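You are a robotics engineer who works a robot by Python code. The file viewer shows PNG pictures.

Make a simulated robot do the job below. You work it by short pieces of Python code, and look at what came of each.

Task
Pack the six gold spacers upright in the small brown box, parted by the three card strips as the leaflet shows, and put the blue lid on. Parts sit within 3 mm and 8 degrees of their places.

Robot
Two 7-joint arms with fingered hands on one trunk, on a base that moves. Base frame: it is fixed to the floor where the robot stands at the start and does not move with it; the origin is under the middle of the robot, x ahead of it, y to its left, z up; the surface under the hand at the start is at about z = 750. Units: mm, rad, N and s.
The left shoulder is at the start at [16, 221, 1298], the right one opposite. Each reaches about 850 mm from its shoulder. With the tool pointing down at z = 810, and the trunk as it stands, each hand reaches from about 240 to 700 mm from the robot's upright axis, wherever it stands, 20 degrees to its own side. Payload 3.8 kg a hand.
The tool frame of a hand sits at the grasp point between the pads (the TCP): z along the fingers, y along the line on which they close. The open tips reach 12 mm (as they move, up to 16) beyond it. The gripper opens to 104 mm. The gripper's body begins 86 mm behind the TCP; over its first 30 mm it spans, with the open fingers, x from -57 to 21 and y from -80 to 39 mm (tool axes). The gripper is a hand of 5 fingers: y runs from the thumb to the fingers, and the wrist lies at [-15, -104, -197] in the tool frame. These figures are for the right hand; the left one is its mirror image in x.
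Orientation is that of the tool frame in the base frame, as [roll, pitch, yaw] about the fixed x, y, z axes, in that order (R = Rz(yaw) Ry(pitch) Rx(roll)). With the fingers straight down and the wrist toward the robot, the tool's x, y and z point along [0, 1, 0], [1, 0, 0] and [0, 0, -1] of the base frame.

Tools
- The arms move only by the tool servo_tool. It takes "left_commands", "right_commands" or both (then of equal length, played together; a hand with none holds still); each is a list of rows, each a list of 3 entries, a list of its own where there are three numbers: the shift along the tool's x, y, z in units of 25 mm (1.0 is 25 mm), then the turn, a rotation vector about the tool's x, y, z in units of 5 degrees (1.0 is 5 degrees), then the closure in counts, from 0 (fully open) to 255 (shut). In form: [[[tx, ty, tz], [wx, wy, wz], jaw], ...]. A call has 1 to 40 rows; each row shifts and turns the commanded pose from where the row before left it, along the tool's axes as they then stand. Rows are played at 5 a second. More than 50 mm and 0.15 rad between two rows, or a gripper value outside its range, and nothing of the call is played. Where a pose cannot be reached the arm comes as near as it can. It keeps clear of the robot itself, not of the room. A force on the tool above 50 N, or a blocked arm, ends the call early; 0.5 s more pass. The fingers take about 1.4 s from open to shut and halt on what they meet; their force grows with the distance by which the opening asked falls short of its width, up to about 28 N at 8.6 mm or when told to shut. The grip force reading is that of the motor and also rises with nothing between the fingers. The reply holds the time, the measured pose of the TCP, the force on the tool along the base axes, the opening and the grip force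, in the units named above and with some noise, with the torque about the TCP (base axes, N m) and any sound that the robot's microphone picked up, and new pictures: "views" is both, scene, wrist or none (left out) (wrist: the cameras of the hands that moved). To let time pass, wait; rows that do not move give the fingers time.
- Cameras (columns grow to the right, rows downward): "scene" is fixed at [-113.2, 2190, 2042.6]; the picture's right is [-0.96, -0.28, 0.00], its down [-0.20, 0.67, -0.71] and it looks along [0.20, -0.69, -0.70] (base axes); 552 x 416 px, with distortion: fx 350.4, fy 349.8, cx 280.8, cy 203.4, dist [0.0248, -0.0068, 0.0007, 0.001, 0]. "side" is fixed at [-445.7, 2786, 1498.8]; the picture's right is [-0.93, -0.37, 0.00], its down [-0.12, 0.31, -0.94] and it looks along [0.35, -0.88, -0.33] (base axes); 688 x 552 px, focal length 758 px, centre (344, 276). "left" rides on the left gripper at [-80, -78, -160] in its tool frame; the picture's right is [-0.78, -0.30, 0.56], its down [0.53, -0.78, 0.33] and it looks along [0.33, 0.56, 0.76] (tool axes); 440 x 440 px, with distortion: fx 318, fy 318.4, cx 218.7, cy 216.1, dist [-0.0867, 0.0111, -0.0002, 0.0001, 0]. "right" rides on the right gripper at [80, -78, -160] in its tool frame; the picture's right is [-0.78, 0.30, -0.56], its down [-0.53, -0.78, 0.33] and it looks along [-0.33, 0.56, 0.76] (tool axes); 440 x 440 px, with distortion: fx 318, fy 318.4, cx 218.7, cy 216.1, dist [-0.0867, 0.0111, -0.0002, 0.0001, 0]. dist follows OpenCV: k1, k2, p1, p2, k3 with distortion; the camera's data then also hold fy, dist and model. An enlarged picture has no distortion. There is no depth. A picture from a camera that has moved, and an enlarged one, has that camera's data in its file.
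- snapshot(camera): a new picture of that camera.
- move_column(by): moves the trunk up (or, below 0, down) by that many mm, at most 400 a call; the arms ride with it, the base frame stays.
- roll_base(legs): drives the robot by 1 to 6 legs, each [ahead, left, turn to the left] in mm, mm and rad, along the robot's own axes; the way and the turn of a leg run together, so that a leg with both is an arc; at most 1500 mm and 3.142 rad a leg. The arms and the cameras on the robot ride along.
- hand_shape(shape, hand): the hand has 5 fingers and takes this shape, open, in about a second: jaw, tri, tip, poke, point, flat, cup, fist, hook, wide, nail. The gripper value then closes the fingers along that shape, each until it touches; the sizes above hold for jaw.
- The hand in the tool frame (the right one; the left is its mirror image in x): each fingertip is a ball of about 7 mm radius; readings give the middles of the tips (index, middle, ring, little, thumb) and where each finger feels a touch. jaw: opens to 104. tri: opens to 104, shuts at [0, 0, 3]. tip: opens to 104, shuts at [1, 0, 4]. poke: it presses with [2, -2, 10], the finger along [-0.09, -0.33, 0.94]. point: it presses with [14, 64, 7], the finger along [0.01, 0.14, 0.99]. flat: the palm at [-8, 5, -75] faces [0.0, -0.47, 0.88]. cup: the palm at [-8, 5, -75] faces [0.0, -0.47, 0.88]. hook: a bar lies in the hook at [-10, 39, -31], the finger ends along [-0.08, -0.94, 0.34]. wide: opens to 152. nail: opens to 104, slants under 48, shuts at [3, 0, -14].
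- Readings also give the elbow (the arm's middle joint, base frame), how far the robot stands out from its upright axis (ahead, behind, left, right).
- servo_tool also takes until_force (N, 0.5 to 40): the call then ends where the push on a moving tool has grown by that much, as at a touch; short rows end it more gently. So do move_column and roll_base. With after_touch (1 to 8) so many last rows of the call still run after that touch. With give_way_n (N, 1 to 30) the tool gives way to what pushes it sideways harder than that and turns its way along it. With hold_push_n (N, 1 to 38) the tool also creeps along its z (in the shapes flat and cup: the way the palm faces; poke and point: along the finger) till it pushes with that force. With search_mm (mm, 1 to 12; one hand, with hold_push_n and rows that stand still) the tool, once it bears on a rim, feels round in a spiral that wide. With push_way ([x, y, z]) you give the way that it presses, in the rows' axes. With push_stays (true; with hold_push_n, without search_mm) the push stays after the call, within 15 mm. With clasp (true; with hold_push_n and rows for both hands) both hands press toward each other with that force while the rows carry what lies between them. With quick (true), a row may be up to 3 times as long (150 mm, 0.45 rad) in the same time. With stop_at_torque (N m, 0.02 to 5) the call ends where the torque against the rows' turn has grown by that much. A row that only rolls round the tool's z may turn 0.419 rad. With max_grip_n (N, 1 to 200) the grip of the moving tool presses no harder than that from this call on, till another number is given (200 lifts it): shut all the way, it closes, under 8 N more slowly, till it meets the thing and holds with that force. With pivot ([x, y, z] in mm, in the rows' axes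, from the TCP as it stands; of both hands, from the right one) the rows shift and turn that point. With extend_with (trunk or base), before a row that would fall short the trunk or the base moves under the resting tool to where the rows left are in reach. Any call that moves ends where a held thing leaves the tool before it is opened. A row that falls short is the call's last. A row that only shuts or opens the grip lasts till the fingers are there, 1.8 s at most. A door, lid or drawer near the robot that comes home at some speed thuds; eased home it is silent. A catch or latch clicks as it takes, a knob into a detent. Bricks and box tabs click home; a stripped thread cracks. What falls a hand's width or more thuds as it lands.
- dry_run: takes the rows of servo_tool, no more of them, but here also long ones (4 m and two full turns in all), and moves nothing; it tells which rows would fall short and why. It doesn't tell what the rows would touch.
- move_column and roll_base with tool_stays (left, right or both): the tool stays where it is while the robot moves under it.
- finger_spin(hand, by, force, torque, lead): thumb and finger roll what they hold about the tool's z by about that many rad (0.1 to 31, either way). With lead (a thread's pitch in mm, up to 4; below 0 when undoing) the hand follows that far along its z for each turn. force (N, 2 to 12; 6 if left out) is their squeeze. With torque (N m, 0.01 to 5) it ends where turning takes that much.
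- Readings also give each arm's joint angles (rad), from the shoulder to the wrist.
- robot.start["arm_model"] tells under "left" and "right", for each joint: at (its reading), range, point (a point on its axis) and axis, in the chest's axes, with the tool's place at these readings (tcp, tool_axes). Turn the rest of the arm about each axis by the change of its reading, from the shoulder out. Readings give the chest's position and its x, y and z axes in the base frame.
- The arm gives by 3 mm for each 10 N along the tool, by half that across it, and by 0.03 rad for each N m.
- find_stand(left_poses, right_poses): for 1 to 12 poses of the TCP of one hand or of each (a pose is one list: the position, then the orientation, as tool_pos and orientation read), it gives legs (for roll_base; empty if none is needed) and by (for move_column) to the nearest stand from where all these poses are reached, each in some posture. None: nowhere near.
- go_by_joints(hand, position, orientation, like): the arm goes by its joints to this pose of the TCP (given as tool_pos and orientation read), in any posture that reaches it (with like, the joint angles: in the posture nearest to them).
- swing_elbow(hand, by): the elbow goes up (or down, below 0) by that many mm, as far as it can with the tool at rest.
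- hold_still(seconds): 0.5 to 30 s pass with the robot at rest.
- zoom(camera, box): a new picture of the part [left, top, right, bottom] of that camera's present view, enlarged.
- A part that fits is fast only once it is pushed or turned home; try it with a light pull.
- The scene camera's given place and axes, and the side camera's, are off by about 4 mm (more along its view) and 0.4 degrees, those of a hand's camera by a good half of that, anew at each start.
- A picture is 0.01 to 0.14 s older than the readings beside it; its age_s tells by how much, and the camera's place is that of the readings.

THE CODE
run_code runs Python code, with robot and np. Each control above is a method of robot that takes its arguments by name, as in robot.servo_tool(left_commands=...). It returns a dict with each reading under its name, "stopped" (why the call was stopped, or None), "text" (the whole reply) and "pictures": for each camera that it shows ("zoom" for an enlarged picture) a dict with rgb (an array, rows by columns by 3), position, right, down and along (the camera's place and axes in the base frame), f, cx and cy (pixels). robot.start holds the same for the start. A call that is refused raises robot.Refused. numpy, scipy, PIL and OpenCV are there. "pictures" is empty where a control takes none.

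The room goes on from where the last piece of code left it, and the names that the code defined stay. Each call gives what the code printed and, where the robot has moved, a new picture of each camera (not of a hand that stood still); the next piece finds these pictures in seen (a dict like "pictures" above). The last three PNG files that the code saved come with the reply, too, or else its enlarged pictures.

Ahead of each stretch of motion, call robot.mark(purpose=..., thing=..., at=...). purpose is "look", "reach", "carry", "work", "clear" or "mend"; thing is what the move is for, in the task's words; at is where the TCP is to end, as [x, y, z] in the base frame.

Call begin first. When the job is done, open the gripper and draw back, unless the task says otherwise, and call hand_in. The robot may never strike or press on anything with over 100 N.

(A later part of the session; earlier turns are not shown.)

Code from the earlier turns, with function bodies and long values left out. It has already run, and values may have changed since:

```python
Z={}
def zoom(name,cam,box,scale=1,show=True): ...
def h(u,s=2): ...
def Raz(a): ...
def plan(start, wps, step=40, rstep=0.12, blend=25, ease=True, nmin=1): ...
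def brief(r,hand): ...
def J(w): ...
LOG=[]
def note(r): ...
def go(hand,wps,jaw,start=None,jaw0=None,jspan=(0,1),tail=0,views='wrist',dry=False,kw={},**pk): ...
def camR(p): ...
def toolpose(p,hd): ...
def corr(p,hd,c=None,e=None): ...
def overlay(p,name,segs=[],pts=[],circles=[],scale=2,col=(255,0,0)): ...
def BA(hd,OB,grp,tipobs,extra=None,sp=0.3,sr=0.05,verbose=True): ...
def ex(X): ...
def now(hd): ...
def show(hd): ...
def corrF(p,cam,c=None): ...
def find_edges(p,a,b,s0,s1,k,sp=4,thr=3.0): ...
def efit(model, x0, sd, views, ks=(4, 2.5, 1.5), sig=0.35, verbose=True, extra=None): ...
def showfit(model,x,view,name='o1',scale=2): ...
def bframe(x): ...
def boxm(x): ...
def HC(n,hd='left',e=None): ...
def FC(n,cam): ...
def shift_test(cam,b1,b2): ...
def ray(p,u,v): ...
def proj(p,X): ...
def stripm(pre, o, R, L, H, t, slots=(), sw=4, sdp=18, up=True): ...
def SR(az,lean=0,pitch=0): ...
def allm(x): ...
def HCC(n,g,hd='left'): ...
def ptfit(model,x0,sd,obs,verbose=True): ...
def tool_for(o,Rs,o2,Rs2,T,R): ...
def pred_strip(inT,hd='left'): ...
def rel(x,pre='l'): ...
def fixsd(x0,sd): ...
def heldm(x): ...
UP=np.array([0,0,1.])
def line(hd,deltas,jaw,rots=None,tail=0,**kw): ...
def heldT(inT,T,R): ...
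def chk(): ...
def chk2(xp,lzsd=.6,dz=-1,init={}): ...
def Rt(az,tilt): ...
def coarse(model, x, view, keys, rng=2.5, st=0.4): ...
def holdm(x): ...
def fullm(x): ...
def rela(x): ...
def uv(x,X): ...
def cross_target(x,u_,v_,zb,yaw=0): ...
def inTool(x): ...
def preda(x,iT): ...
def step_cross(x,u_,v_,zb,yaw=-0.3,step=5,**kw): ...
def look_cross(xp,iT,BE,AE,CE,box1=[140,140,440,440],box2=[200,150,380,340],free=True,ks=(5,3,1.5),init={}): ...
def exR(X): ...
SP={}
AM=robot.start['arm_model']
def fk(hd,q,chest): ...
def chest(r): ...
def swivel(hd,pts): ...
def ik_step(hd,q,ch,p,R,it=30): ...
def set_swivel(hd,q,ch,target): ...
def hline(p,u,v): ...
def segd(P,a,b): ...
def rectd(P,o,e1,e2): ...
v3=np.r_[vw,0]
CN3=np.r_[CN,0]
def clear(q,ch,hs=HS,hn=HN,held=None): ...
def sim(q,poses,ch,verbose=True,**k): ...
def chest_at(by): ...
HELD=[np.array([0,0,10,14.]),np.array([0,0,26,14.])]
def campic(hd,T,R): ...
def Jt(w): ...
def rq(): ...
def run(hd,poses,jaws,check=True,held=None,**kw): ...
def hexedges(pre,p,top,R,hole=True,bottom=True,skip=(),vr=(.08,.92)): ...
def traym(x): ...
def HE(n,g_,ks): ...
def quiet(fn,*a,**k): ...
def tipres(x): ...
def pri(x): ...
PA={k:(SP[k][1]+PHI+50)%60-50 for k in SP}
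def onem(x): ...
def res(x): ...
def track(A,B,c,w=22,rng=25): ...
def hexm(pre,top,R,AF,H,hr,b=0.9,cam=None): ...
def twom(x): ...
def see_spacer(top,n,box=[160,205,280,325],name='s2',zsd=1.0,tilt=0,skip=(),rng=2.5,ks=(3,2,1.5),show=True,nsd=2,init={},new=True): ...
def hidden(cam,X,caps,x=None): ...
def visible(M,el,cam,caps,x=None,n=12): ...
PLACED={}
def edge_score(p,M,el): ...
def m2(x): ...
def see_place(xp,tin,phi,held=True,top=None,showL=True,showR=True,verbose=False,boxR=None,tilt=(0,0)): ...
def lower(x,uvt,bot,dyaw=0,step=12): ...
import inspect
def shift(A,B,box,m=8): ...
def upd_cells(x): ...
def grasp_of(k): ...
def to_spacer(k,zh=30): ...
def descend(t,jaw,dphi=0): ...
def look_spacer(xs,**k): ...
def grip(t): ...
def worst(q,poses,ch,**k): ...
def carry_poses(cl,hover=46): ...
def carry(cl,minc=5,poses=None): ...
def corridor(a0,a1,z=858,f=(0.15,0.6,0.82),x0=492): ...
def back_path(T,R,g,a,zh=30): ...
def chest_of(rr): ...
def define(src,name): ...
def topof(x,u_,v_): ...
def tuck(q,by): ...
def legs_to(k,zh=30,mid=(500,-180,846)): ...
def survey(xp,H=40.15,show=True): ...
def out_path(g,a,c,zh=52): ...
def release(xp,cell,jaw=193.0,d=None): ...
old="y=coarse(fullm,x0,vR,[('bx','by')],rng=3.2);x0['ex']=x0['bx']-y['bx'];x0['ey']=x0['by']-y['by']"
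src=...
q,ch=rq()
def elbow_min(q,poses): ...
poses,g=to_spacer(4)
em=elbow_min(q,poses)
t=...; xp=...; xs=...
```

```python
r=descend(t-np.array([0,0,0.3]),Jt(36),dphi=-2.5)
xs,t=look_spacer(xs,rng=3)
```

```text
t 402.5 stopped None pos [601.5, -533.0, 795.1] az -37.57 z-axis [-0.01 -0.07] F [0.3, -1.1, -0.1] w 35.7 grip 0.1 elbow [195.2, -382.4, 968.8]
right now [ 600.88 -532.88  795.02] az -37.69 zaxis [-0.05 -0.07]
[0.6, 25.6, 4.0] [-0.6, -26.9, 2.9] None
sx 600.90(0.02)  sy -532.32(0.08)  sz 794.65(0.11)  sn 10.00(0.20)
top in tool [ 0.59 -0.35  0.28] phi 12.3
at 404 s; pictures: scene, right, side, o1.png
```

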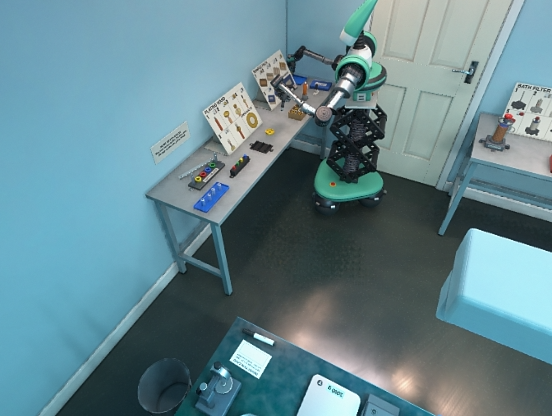

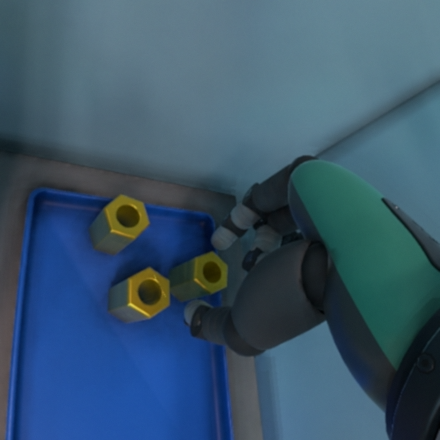

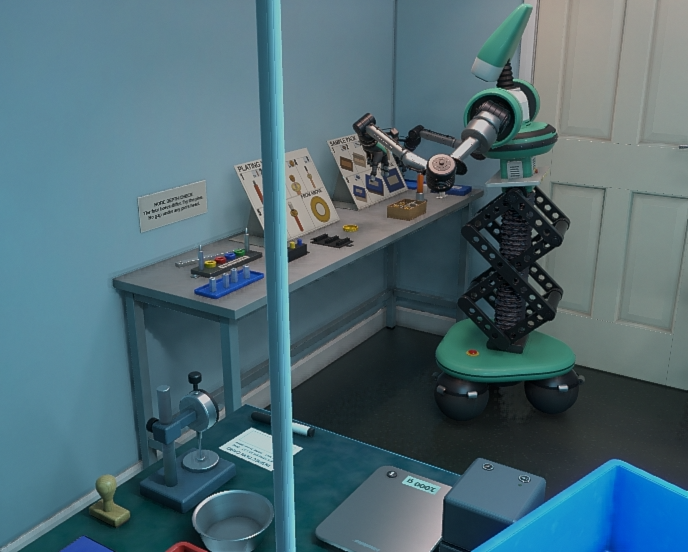

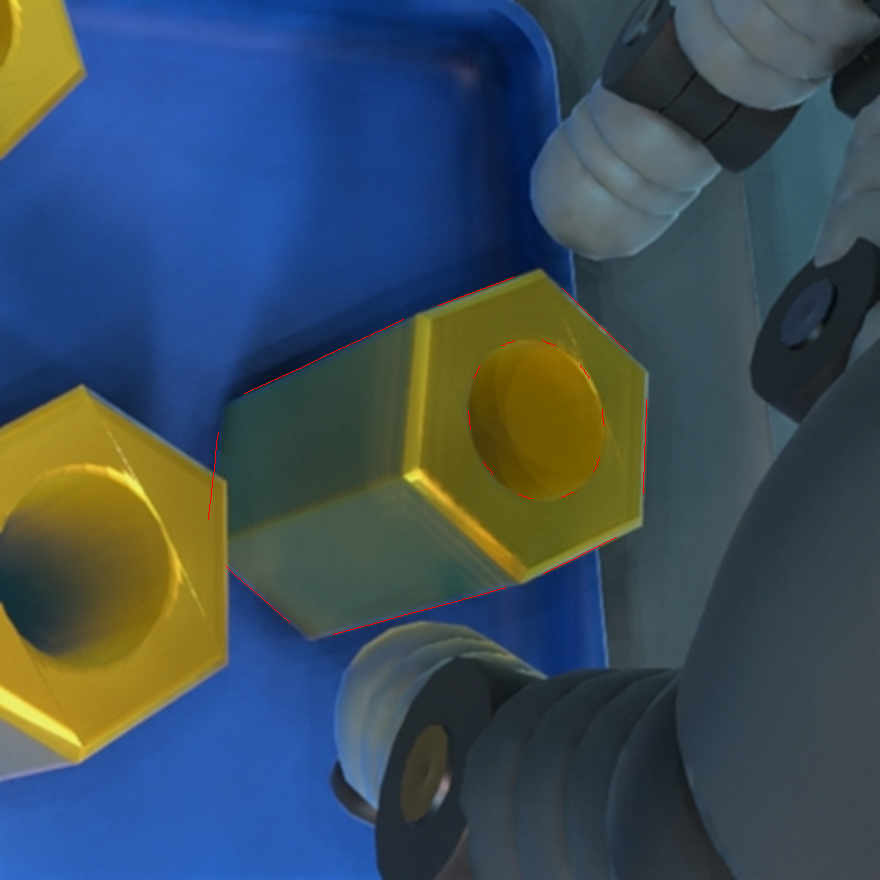

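```python
for k in (3,1):
    y,_=look_spacer(dict(sx=SP[k][0][0],sy=SP[k][0][1],sz=794.7,sn=SP[k][1]),rng=3,show=False,zsd=.2)
    print(k,SP[k]);SP[k]=(np.array([y['sx'],y['sy'],794.7]),y['sn'])
r=grip(t)
xs,t=look_spacer(dict(xs,sn=xs['sn']+2),skip=('v3',),tilt=1,nsd=4)
q,ch=rq();CF=dict(f=(0.0,0.5,0.8),x0=503);ps,c=carry_poses((-1,0));sim(q,ps,ch,held=HELD);print(elbow_min(q,ps))
```

```text
sx 596.55(0.02)  sy -489.90(0.05)  sz 794.25(0.11)  sn 17.83(0.21)
top in tool [ 31.5  -29.72   0.62] phi 4.5
3 (array([ 597.29, -491.35,  794.8 ]), np.float64(19.83206442925617))
sx 640.12(0.04)  sy -485.33(0.05)  sz 794.37(0.11)  sn 36.78(0.23)
top in tool [61.75  1.96  0.44] phi -14.5
1 (array([ 641.24, -487.01,  794.8 ]), np.float64(36.714934669606244))
t 411.5 stopped None pos [602.4, -533.3, 795.4] az -37.57 z-axis [-0.01 -0.07] F [-0.1, 0.3, 0.4] w 18.8 grip 5.6 elbow [197.1, -383.7, 968.7]
[0.4, 15.7, 4.0] [-0.4, -17.9, 3.0] [[1.2, 12.2, 4.1], None, None, None, [-0.8, -13.1, 2.9]]
sx 600.54(0.02)  sy -532.13(0.12)  sz 795.10(0.16)  sn 13.10(0.23)  sl -0.01(0.08)  sp -0.03(0.09)
top in tool [-0.56 -1.62 -1.28] phi 9.2
side 18 lPIP(602, -533, 794) back 39 iPIP leaf 17 cam(602, -533, 794) stem 32 tMCP post 117 fore table 115 elbow lid 122 elbow | jmarg 0.28 4 e 0.000 sw 19
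65.63234131177276
at 414 s; pictures: scene, right, side, o1.png
```

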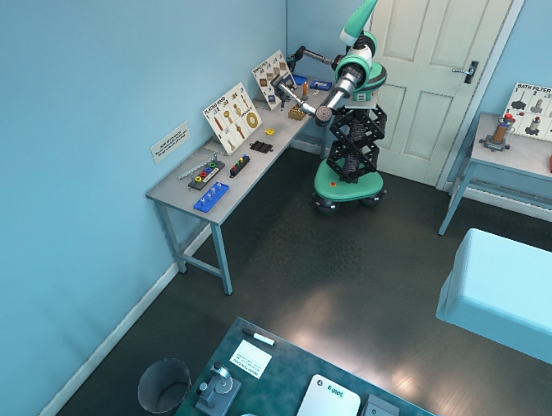

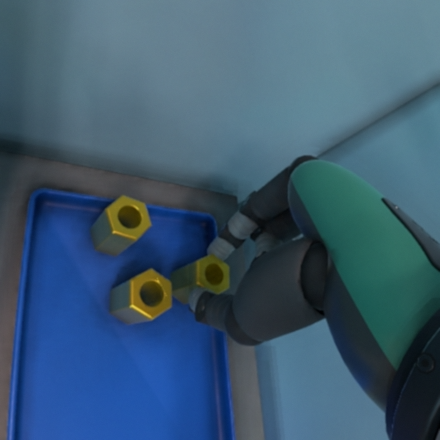

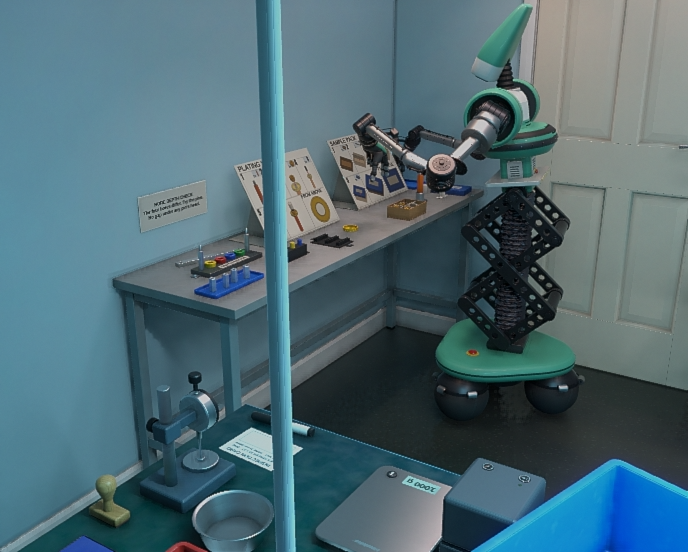

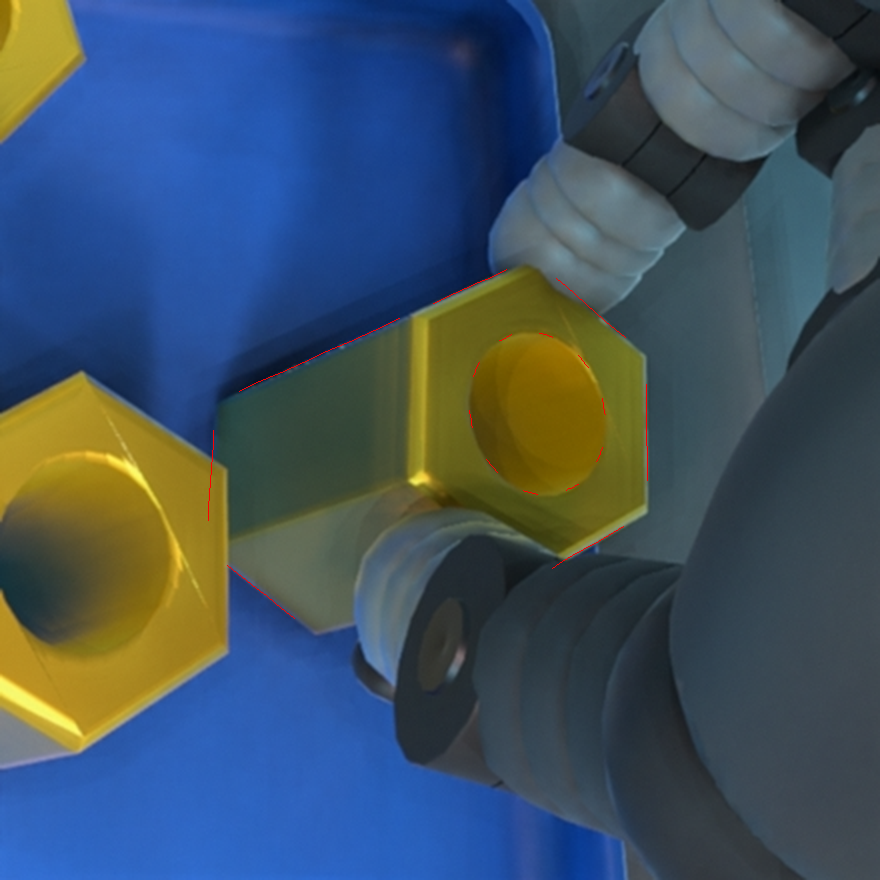

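```python
r=carry((-1,0),minc=15)
if r: xp=see_place(xp,t,7.5)
```

```text
side 18 lPIP(602, -533, 794) back 39 iPIP leaf 17 cam(602, -533, 794) stem 32 tMCP post 117 fore table 115 elbow lid 122 elbow | jmarg 0.28 4 e 0.000 sw 19
t 422.0 stopped None pos [369.2, 34.9, 845.7] az 24.42 z-axis [ 0.05 -0.04] F [0.5, -0.5, -1.7] w 17.6 grip 5.7 elbow [128.4, -267.1, 882.8]
right now [369.77  33.35 847.08] az 24.28 zaxis [-0.09 -0.07]
[0.1, 16.6, 3.7] [-0.4, -17.9, 3.0] [[1.8, 12.5, 3.8], None, None, None, [-1.6, -11.3, 2.9]]
right only top [-22.04   3.77  93.34] bottom [-22.49   3.84  53.84] flats off leaflet -4.4 tilt 0.5 0.4
both top [-21.41   3.59  92.56] bottom [-22.12   3.79  53.07] flats off leaflet -4.2 tilt 0.8 0.7
box [391.72  27.09 -10.58] R off [ 2.05  2.03 -0.21] strips [ -0.31  -0.63 -23.18  -2.11  24.15  -0.01] tin [-0.43 -0.87 -0.28] phi 9.0
at 426 s; pictures: scene, right, side, o1.png, o2.png
```

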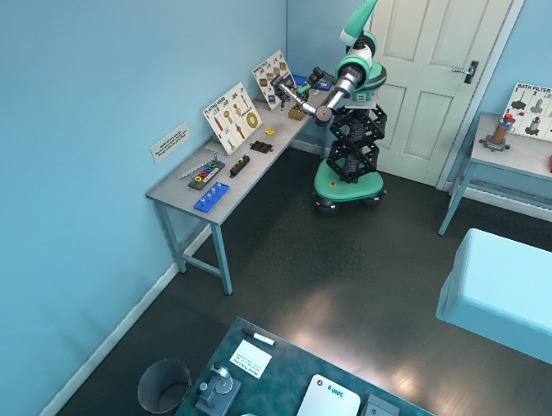

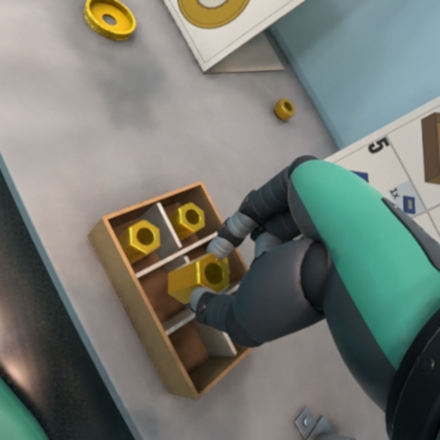

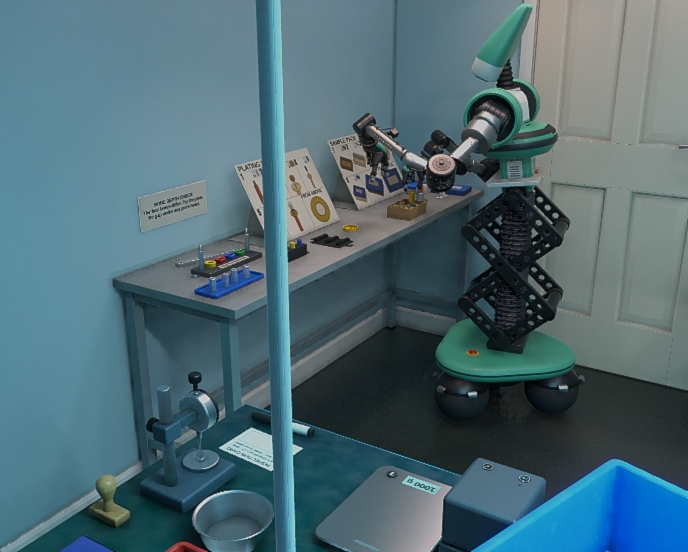

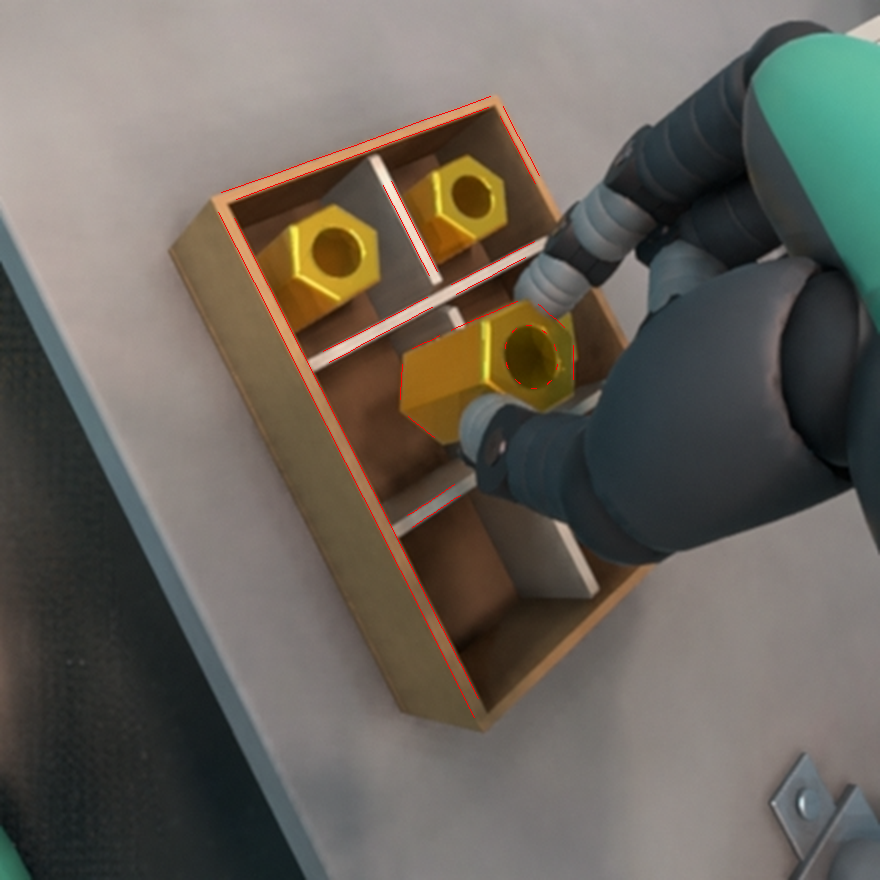

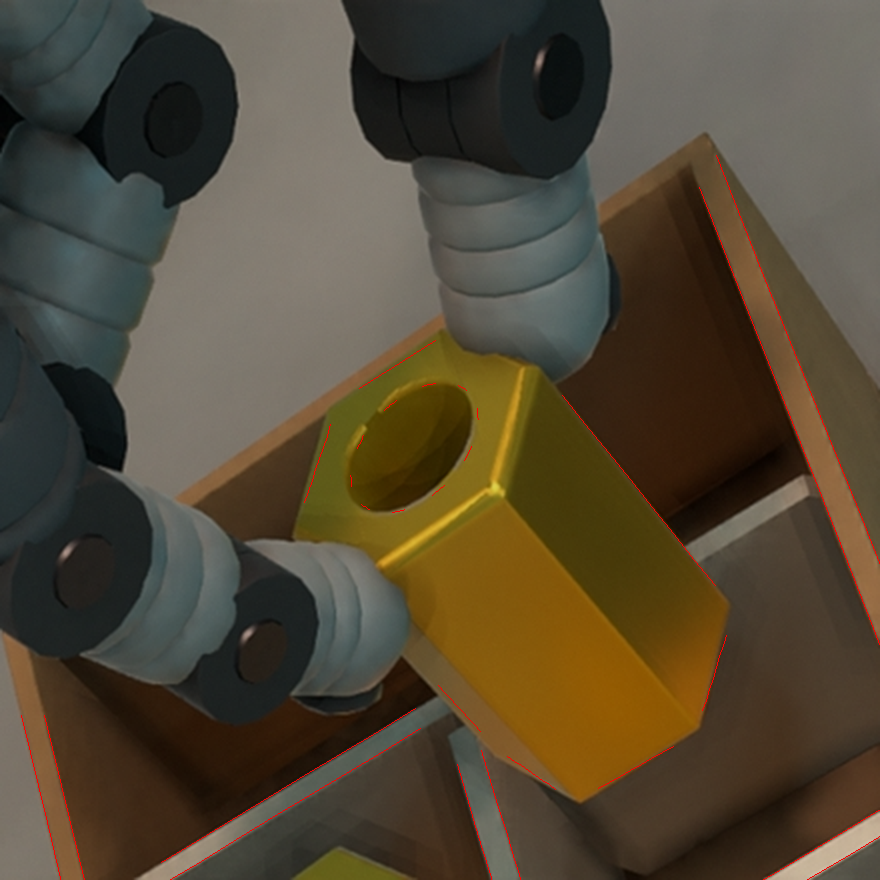

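```python
r=lower(xp,(-22.8,0.0),12.0,dyaw=0.6)
xp=see_place(xp,xp['tin'],xp['phi'])
```

```text
t 431.0 stopped None pos [370.4, 30.6, 805.8] az 24.82 z-axis [-0.01 -0.07] F [0.2, -0.2, -0.8] w 17.0 grip 6.6 elbow [111.3, -279.3, 883.0]
right now [370.15  29.43 805.24] az 24.77 zaxis [0.02 0.  ]
[0.1, 16.6, 3.7] [-0.4, -17.9, 3.0] [[0.8, 12.2, 3.7], None, None, None, [-1.1, -11.8, 2.9]]
right only top [-21.33  -0.88  50.92] bottom [-22.11  -1.04  11.43] flats off leaflet -2.8 tilt 1.1 0.3
both top [-21.32  -0.89  50.97] bottom [-22.08  -1.05  11.48] flats off leaflet -2.7 tilt 1.1 0.3
box [391.73  27.09 -10.58] R off [ 1.13  1.27 -0.02] strips [ -0.29  -0.61 -23.18  -2.11  24.16  -0.01] tin [-0.36 -0.92 -0.35] phi 8.0
at 435 s; pictures: scene, right, side, o1.png, o2.png
```

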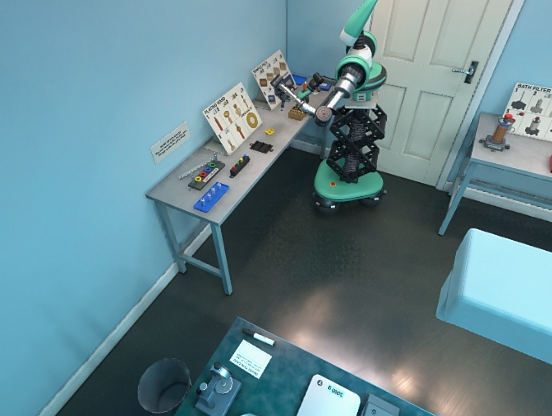

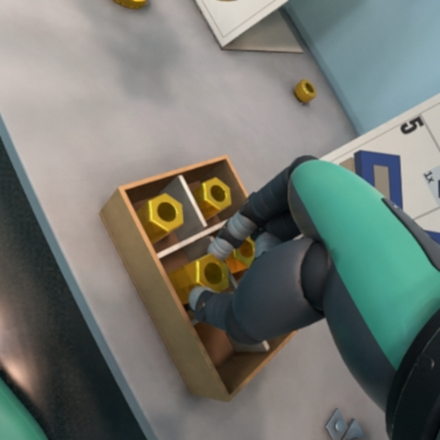

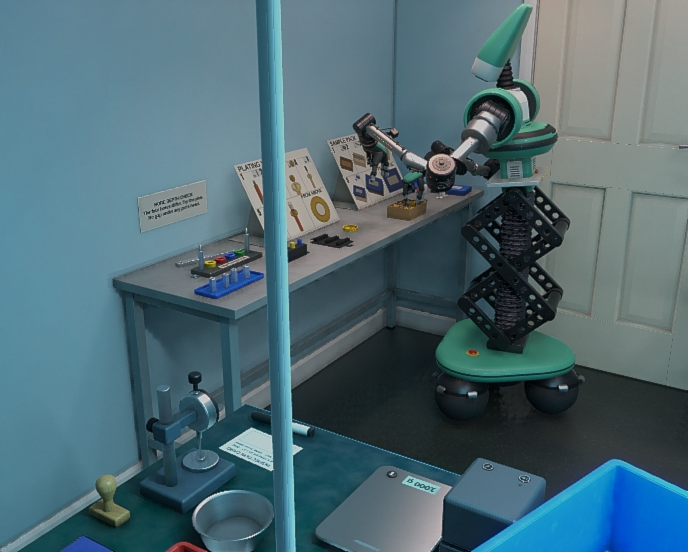

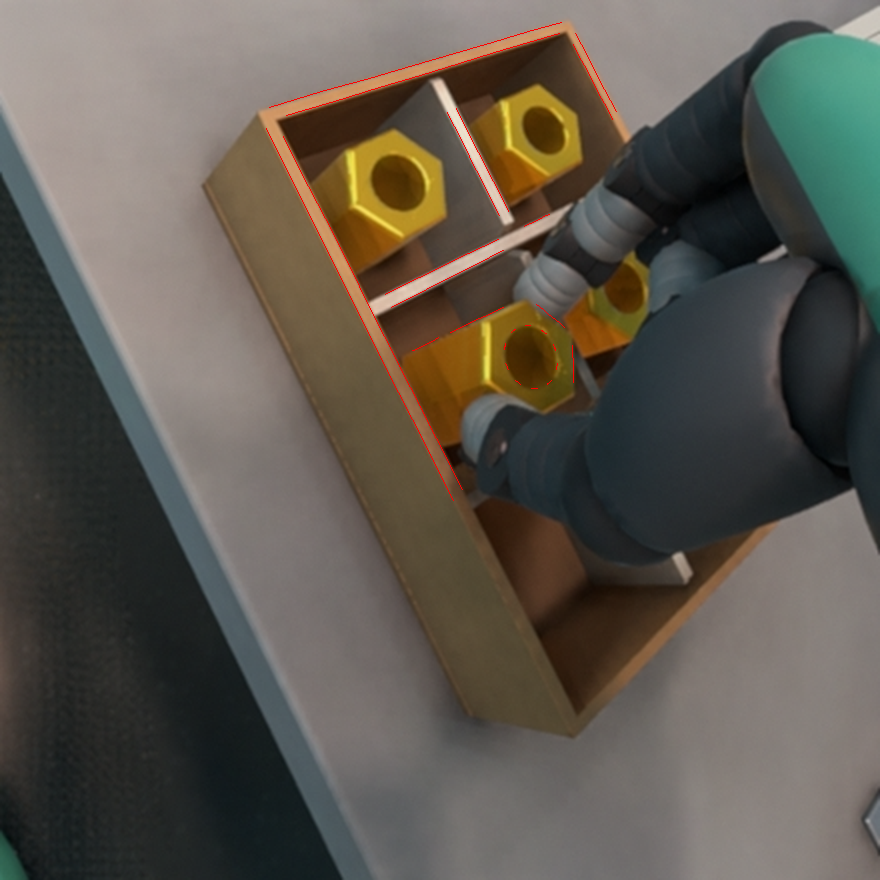

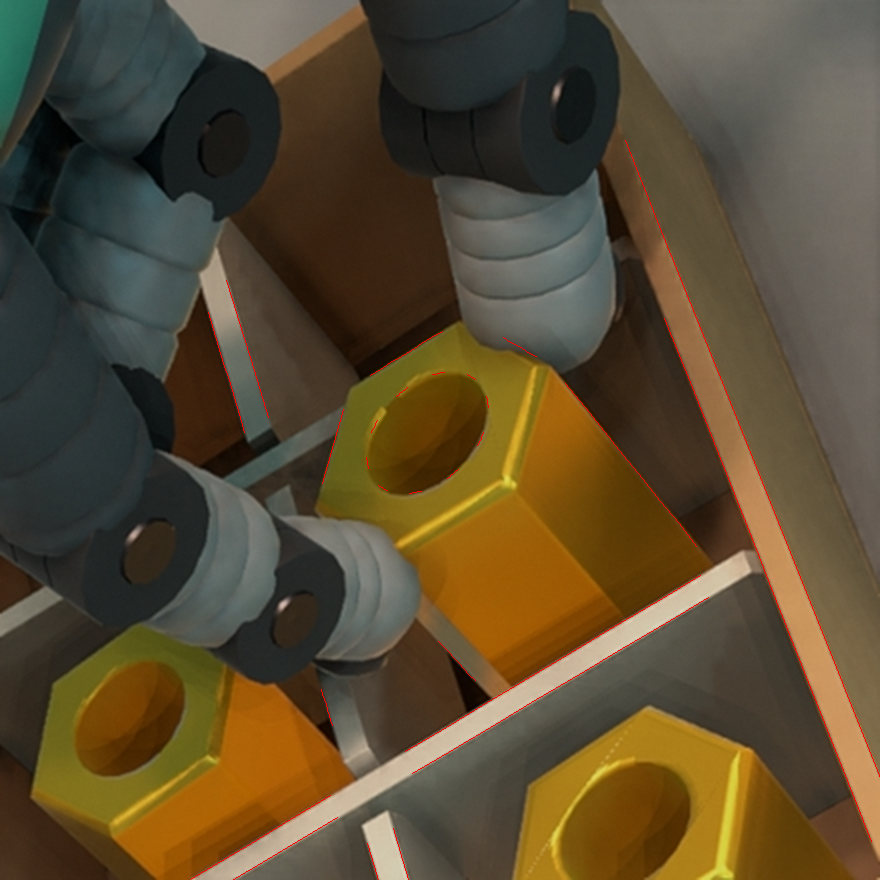

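```python
r=lower(xp,(-22.9,-0.2),8.5)
xp=see_place(xp,xp['tin'],xp['phi'],showR=False)
```

```text
t 438.8 stopped None pos [368.8, 29.9, 803.5] az 24.94 z-axis [-0.01 -0.07] F [-0.4, -0.1, -1.0] w 17.0 grip 6.1 elbow [109.9, -282.5, 880.6]
right now [367.27  30.   802.41] az 24.76 zaxis [-0.04  0.03]
[0.1, 16.6, 3.7] [-0.4, -17.9, 3.0] [[1.0, 11.9, 4.1], None, None, None, [-1.7, -12.0, 2.9]]
right only top [-23.06  -0.64  48.36] bottom [-23.55  -0.45   8.86] flats off leaflet -0.1 tilt 0.5 0.6
both top [-22.97  -0.67  48.2 ] bottom [-24.    -0.46   8.71] flats off leaflet 0.2 tilt 1.1 1.0
box [391.83  27.13 -10.59] R off [2.96 1.76 0.25] strips [ -0.29  -0.6  -23.16  -2.12  24.17   0.  ] tin [-0.35 -1.5  -0.23] phi 5.1
at 443 s; pictures: scene, side, o2.png
```

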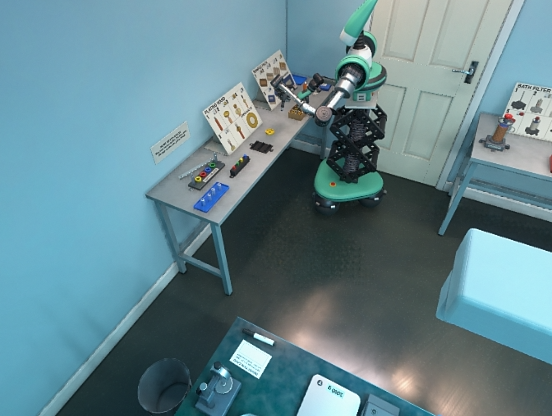

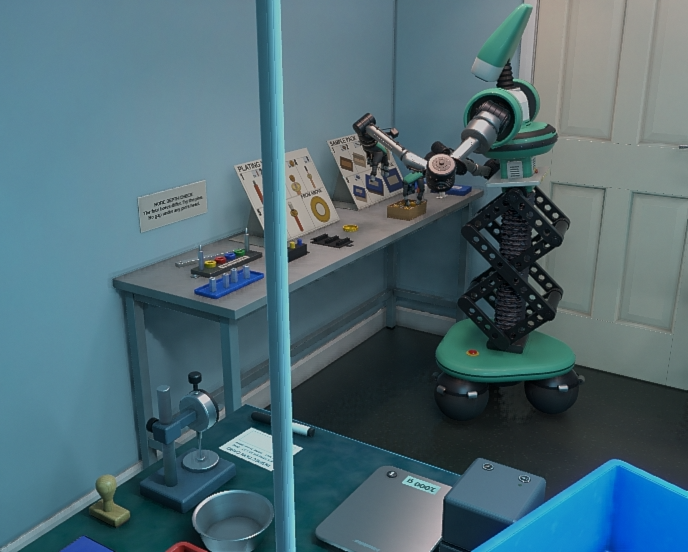

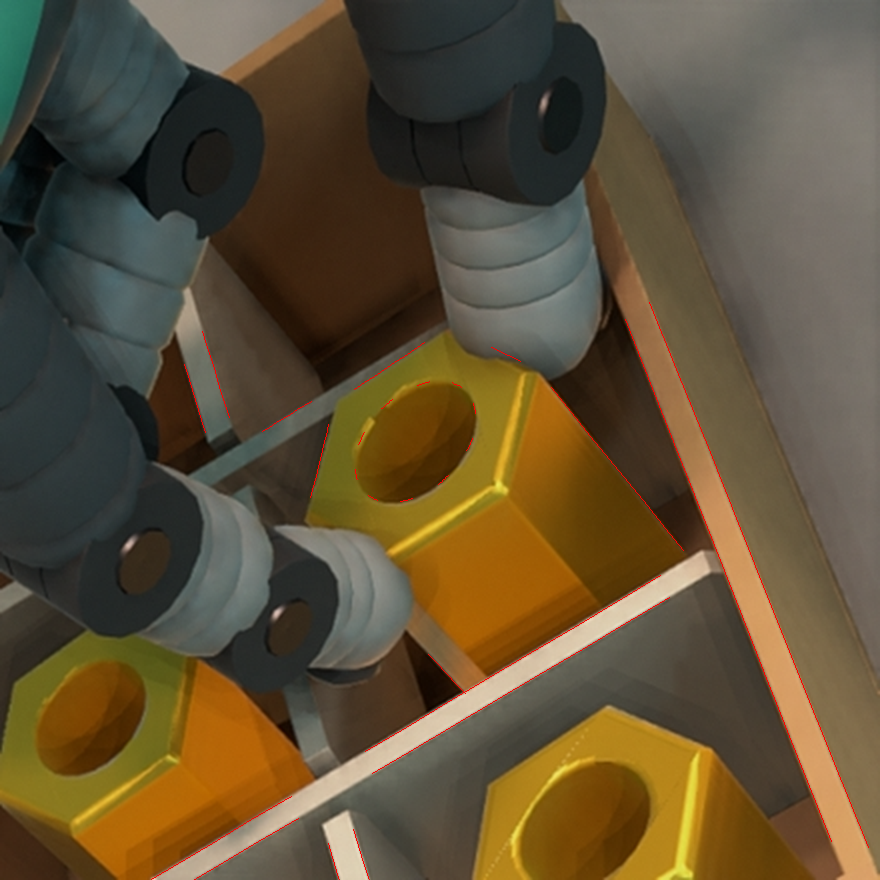

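```python
xp=release(xp,(-1,0))
```

```text
t 446.7 stopped None pos [368.9, 29.6, 803.6] az 24.94 z-axis [-0.01 -0.07] F [1.9, -0.3, 0.7] w 24.2 grip 0.1 elbow [107.6, -280.1, 880.8]
[-0.4, 19.0, 4.5] [0.7, -20.1, 3.4] [None, None, None, None, [4.7, -25.1, 7.7]]
right only top [-22.49   0.85  39.5 ] bottom [-22.49   0.85   0.  ] flats off leaflet 6.2 tilt 0.0 0.0
both top [-22.66   0.98  39.66] bottom [-22.66   0.98   0.16] flats off leaflet 4.4 tilt 0.0 0.0
box [388.42  26.31 -11.58] R off [1.94 1.56 0.06] strips [ -0.3   -0.63 -23.12  -2.    24.16  -0.03] tin [ 1.65 -2.49  8.35] phi 1.9
{(1, 1): (22.7, 46.0, 3.1), (-1, 1): (-24.1, 47.2, 5.3), (1, 0): (21.9, 0.2, 5.8), (-1, 0): (-22.7, 1.0, 4.4)}
at 451 s; pictures: scene, right, side, o1.png, o2.png
```

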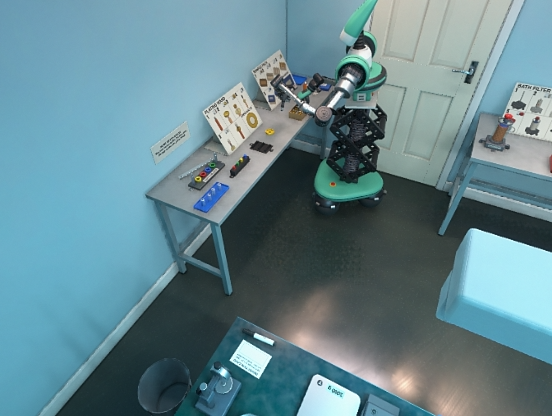

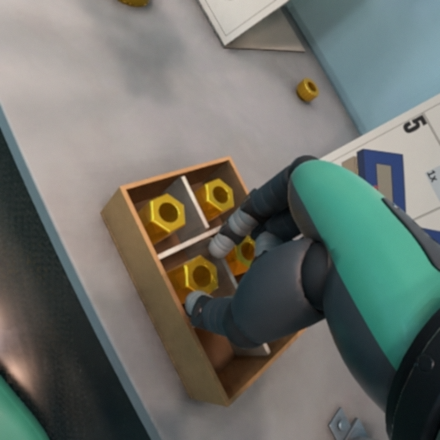

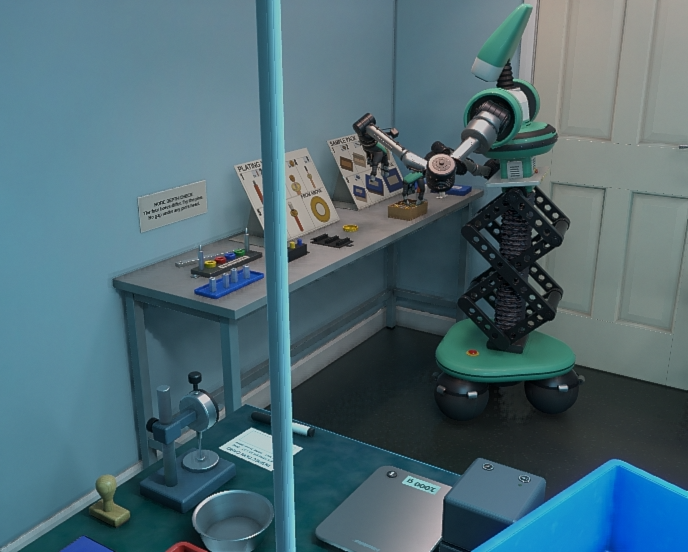

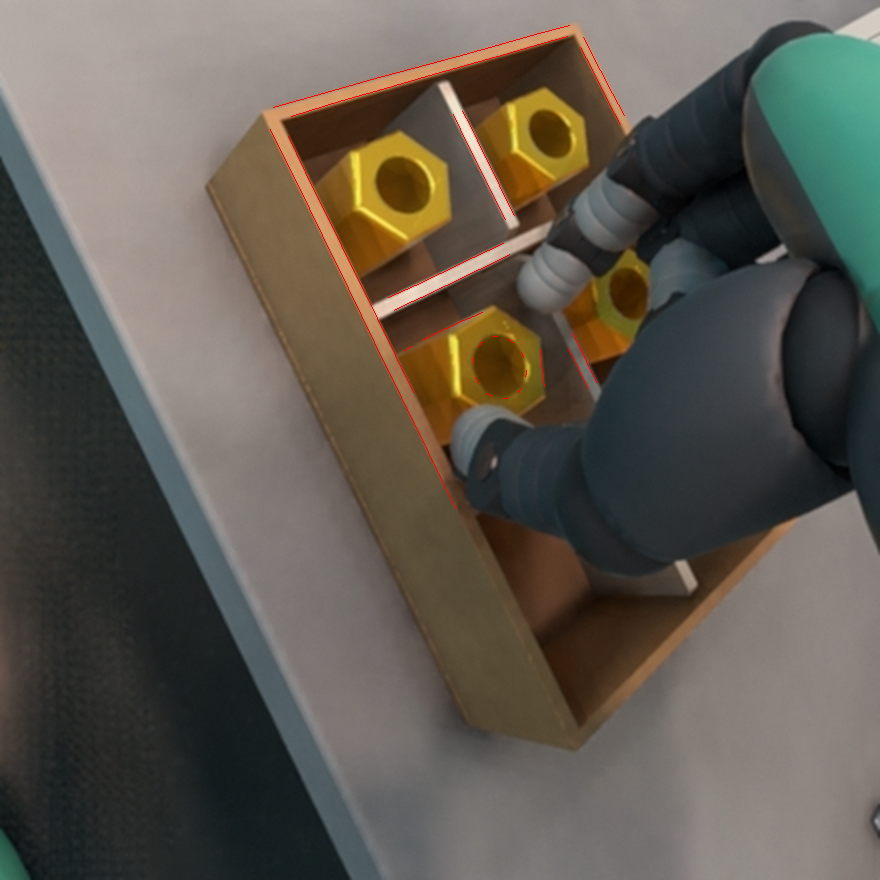

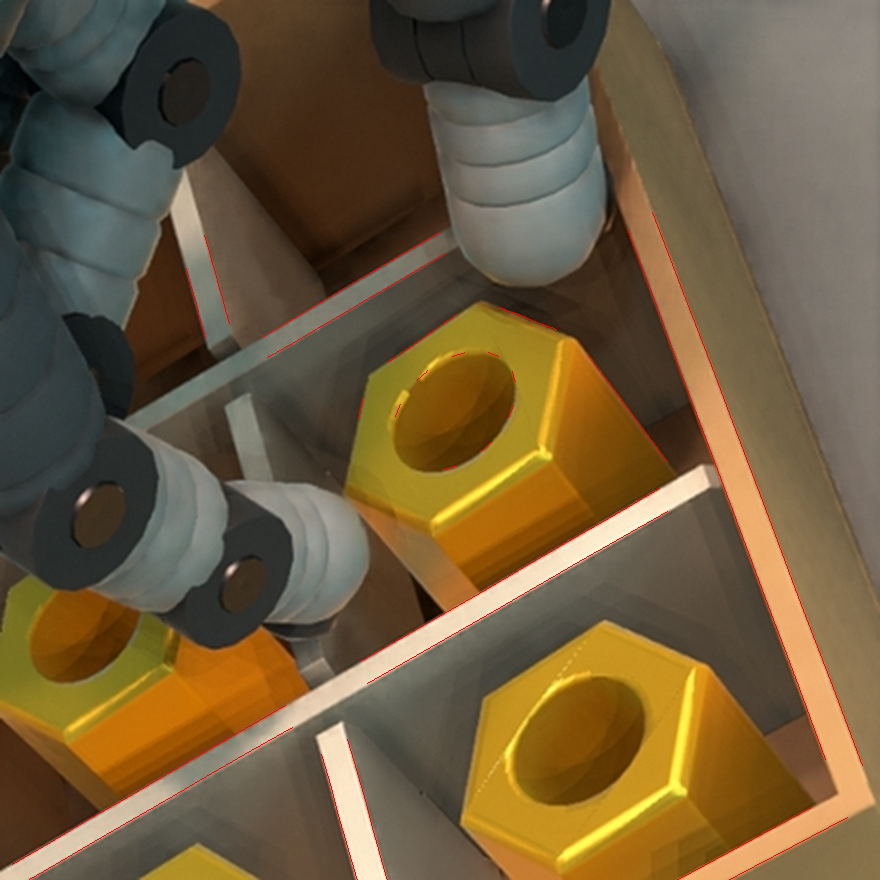

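```python
zoom('b4','left',[195,65,315,200],2)
A=Z['b3']['rgb'].astype(np.float32).mean(2);B=Z['b4']['rgb'].astype(np.float32).mean(2)
for nm,bx in dict(nearright=(220,25,270,75),nearleft=(310,260,400,355),farleft=(115,385,165,425),tableedge=(385,130,425,190),stembase=(25,50,100,100)).items(): print(nm,shift(A,B,bx,m=14))
print(Z['b3']['position'],Z['b4']['position'],Z['b3']['along'],Z['b4']['along'])
print(LOG[-1]['text'])
```

```text
nearright (14, 3, 0.33063140511512756)
nearleft (np.float32(4.23), np.float32(-3.9), 0.99)
farleft (np.float32(2.52), np.float32(-6.39), 0.979)
tableedge (np.float32(-0.37), np.float32(-0.22), 0.855)
stembase (np.float32(-13.51), np.float32(-13.52), 0.091)
[ 348.2  346.9 1105.7] [ 348.2  346.9 1105.6] [ 0.31 -0.57 -0.76] [ 0.31 -0.57 -0.76]
t: 446.7
left_tool_pos: [426.6, 263.6, 946.2]
left_orientation: [-3.141, -0.005, -0.041]
left_ft_force: [-0.7, -0.4, 0.1]
left_mean force: [-0.04, 0.07, -0.12]
left_ft_torque: [0.01, 0.0, 0.03]
left_gripper_width: 95.3
left_grip_force: 0.0
left_shape: tri
left_fingertips: [[-8.5, 58.5, 3.2], [8.4, 59.2, 2.3], [25.0, -6.7, -54.9], [35.9, -7.9, -61.6], [-0.6, -60.6, 0.5]]
left_joint angles: [0.593, 0.927, -0.194, 1.834, 1.679, -1.742, -1.052]
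left_elbow: [153.1, 451.9, 1013.7]
right_tool_pos: [368.9, 29.6, 803.6]
right_orientation: [-3.141, 0.001, 2.006]
right_ft_force: [1.9, -0.3, 0.7]
right_mean force: [1.33, -0.18, 0.35]
right_ft_torque: [0.01, -0.02, 0.0]
right_gripper_width: 24.2
right_grip_force: 0.1
right_shape: tip
right_fingertips: [[-0.4, 19.0, 4.5], [-8.2, -1.7, -59.5], [-24.8, -4.7, -64.2], [-36.5, -6.2, -71.2], [0.7, -20.1, 3.4]]
right_touch: [-, -, -, -, [4.7, -25.1, 7.7]]
right_joint angles: [0.278, 0.284, -0.86, 2.169, 0.0, -1.47, 0.513]
right_elbow: [107.6, -280.1, 880.8]
right joints allow a turn about the tool's z of: [1.222, -4.014]
trunk travel left (down, up): [-239.0, 218.0]
robot x, y, heading: [0.2, 0.1, 0.001]
stands out: [496.0, 330.0, 528.0, 354.0]
chest position: [6.9, 0.3, 1166.9]
chest axes: [[0.9921, 0.0, -0.1255], [0.0, 1.0, -0.0001], [0.1255, 0.0001, 0.9921]]
at 453 s; pictures: b4.png
```

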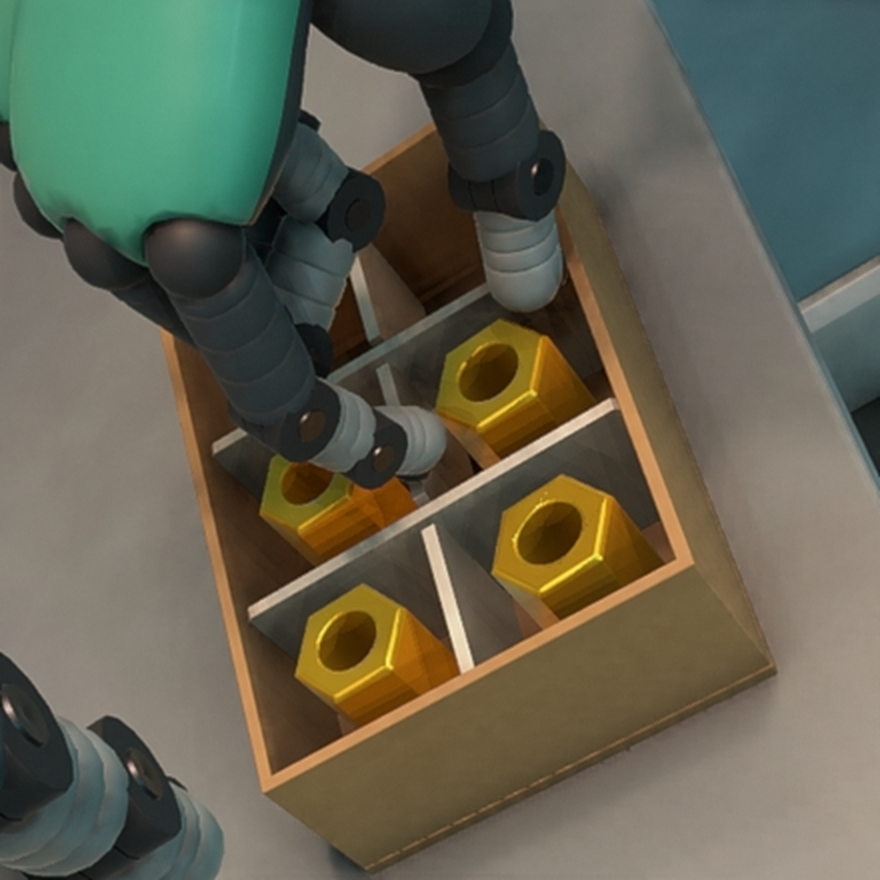

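```python
xp={k:v for k,v in xp.items() if k!='_v'};upd_cells(xp)
PA[3]=SP[3][1]+11-60
def to_spacer(k,zh=30,ease=(0,0,0)):
    T,R=now('right');g=grasp_of(k);e=R.apply(ease)
    p1=[(T,R),(T+UP*4+e,R),(T+UP*14+e,R)]
    wp=back_path(T+e,R,g,PA[k],zh)
    return p1+plan(p1[-1],wp,step=40,blend=45)[1:],g
q,ch=rq();CF=dict(f=(0.0,0.45,0.75),x0=508);poses,g=to_spacer(3,ease=(0,1.2,0));em=elbow_min(q,poses);print('elbow',em,'sw',swivel('right',fk('right',q,ch)[2]))
w,_=worst(q,poses+[(g,Raz(PA[3]))],ch);print(w)
if em>=35 and min(w.values())>=15:
    robot.mark(purpose='reach',thing='gold spacer',at=g.round(1).tolist())
    n=len(poses)-1;jaws=[193.0]*3+list(np.linspace(188,Jt(36),4))+[Jt(36)]*(n-7)
    r=run('right',poses,jaws,max_grip_n=6)
    xp=survey(xp);upd_cells(xp)
    k=3;xs,t=look_spacer(dict(sx=SP[k][0][0],sy=SP[k][0][1],sz=SP[k][0][2],sn=SP[k][1]),rng=4)
```

```text
elbow 56.48782514021491 sw (np.float64(19.532535834038406), np.float64(343.61943805589095))
{'side': 55, 'back': 51, 'leaf': 21, 'stem': 28, 'post': 116, 'table': 117, 'lid': 123}
side 55 elbow back 51 iPIP leaf 21 iDIP stem 28 tMCP post 116 fore table 117 elbow lid 123 elbow | jmarg 0.28 4 e 0.000 sw 33
t 460.4 stopped None pos [601.5, -485.8, 822.5] az -31.04 z-axis [0.06 0.03] F [-0.6, 0.6, 0.4] w 36.3 grip 0.1 elbow [187.3, -385.3, 963.3]
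right now [ 602.76 -485.23  823.24] az -31.00 zaxis [0.05 0.09]
[0.2, 26.1, 4.3] [-0.5, -27.5, 3.7] None
box [388.42  26.29 -11.61] strips [ -0.25  -0.61 -23.18  -2.06  24.15  -0.01]
(1, 1) u,v [22.7 46.2] err 1.2 flats off 3.1
(-1, 1) u,v [-24.1  47.2] err 0.7 flats off 5.2
(1, 0) u,v [21.9  0.2] err 1.6 flats off 5.8
(-1, 0) u,v [-22.7   1.4] err 1.6 flats off 4.1
sx 597.82(0.02)  sy -490.35(0.10)  sz 794.81(0.17)  sn 18.30(0.23)
top in tool [-6.83 -1.58 28.54] phi 10.7
at 469 s; pictures: scene, right, side, sv.png, o1.png
```

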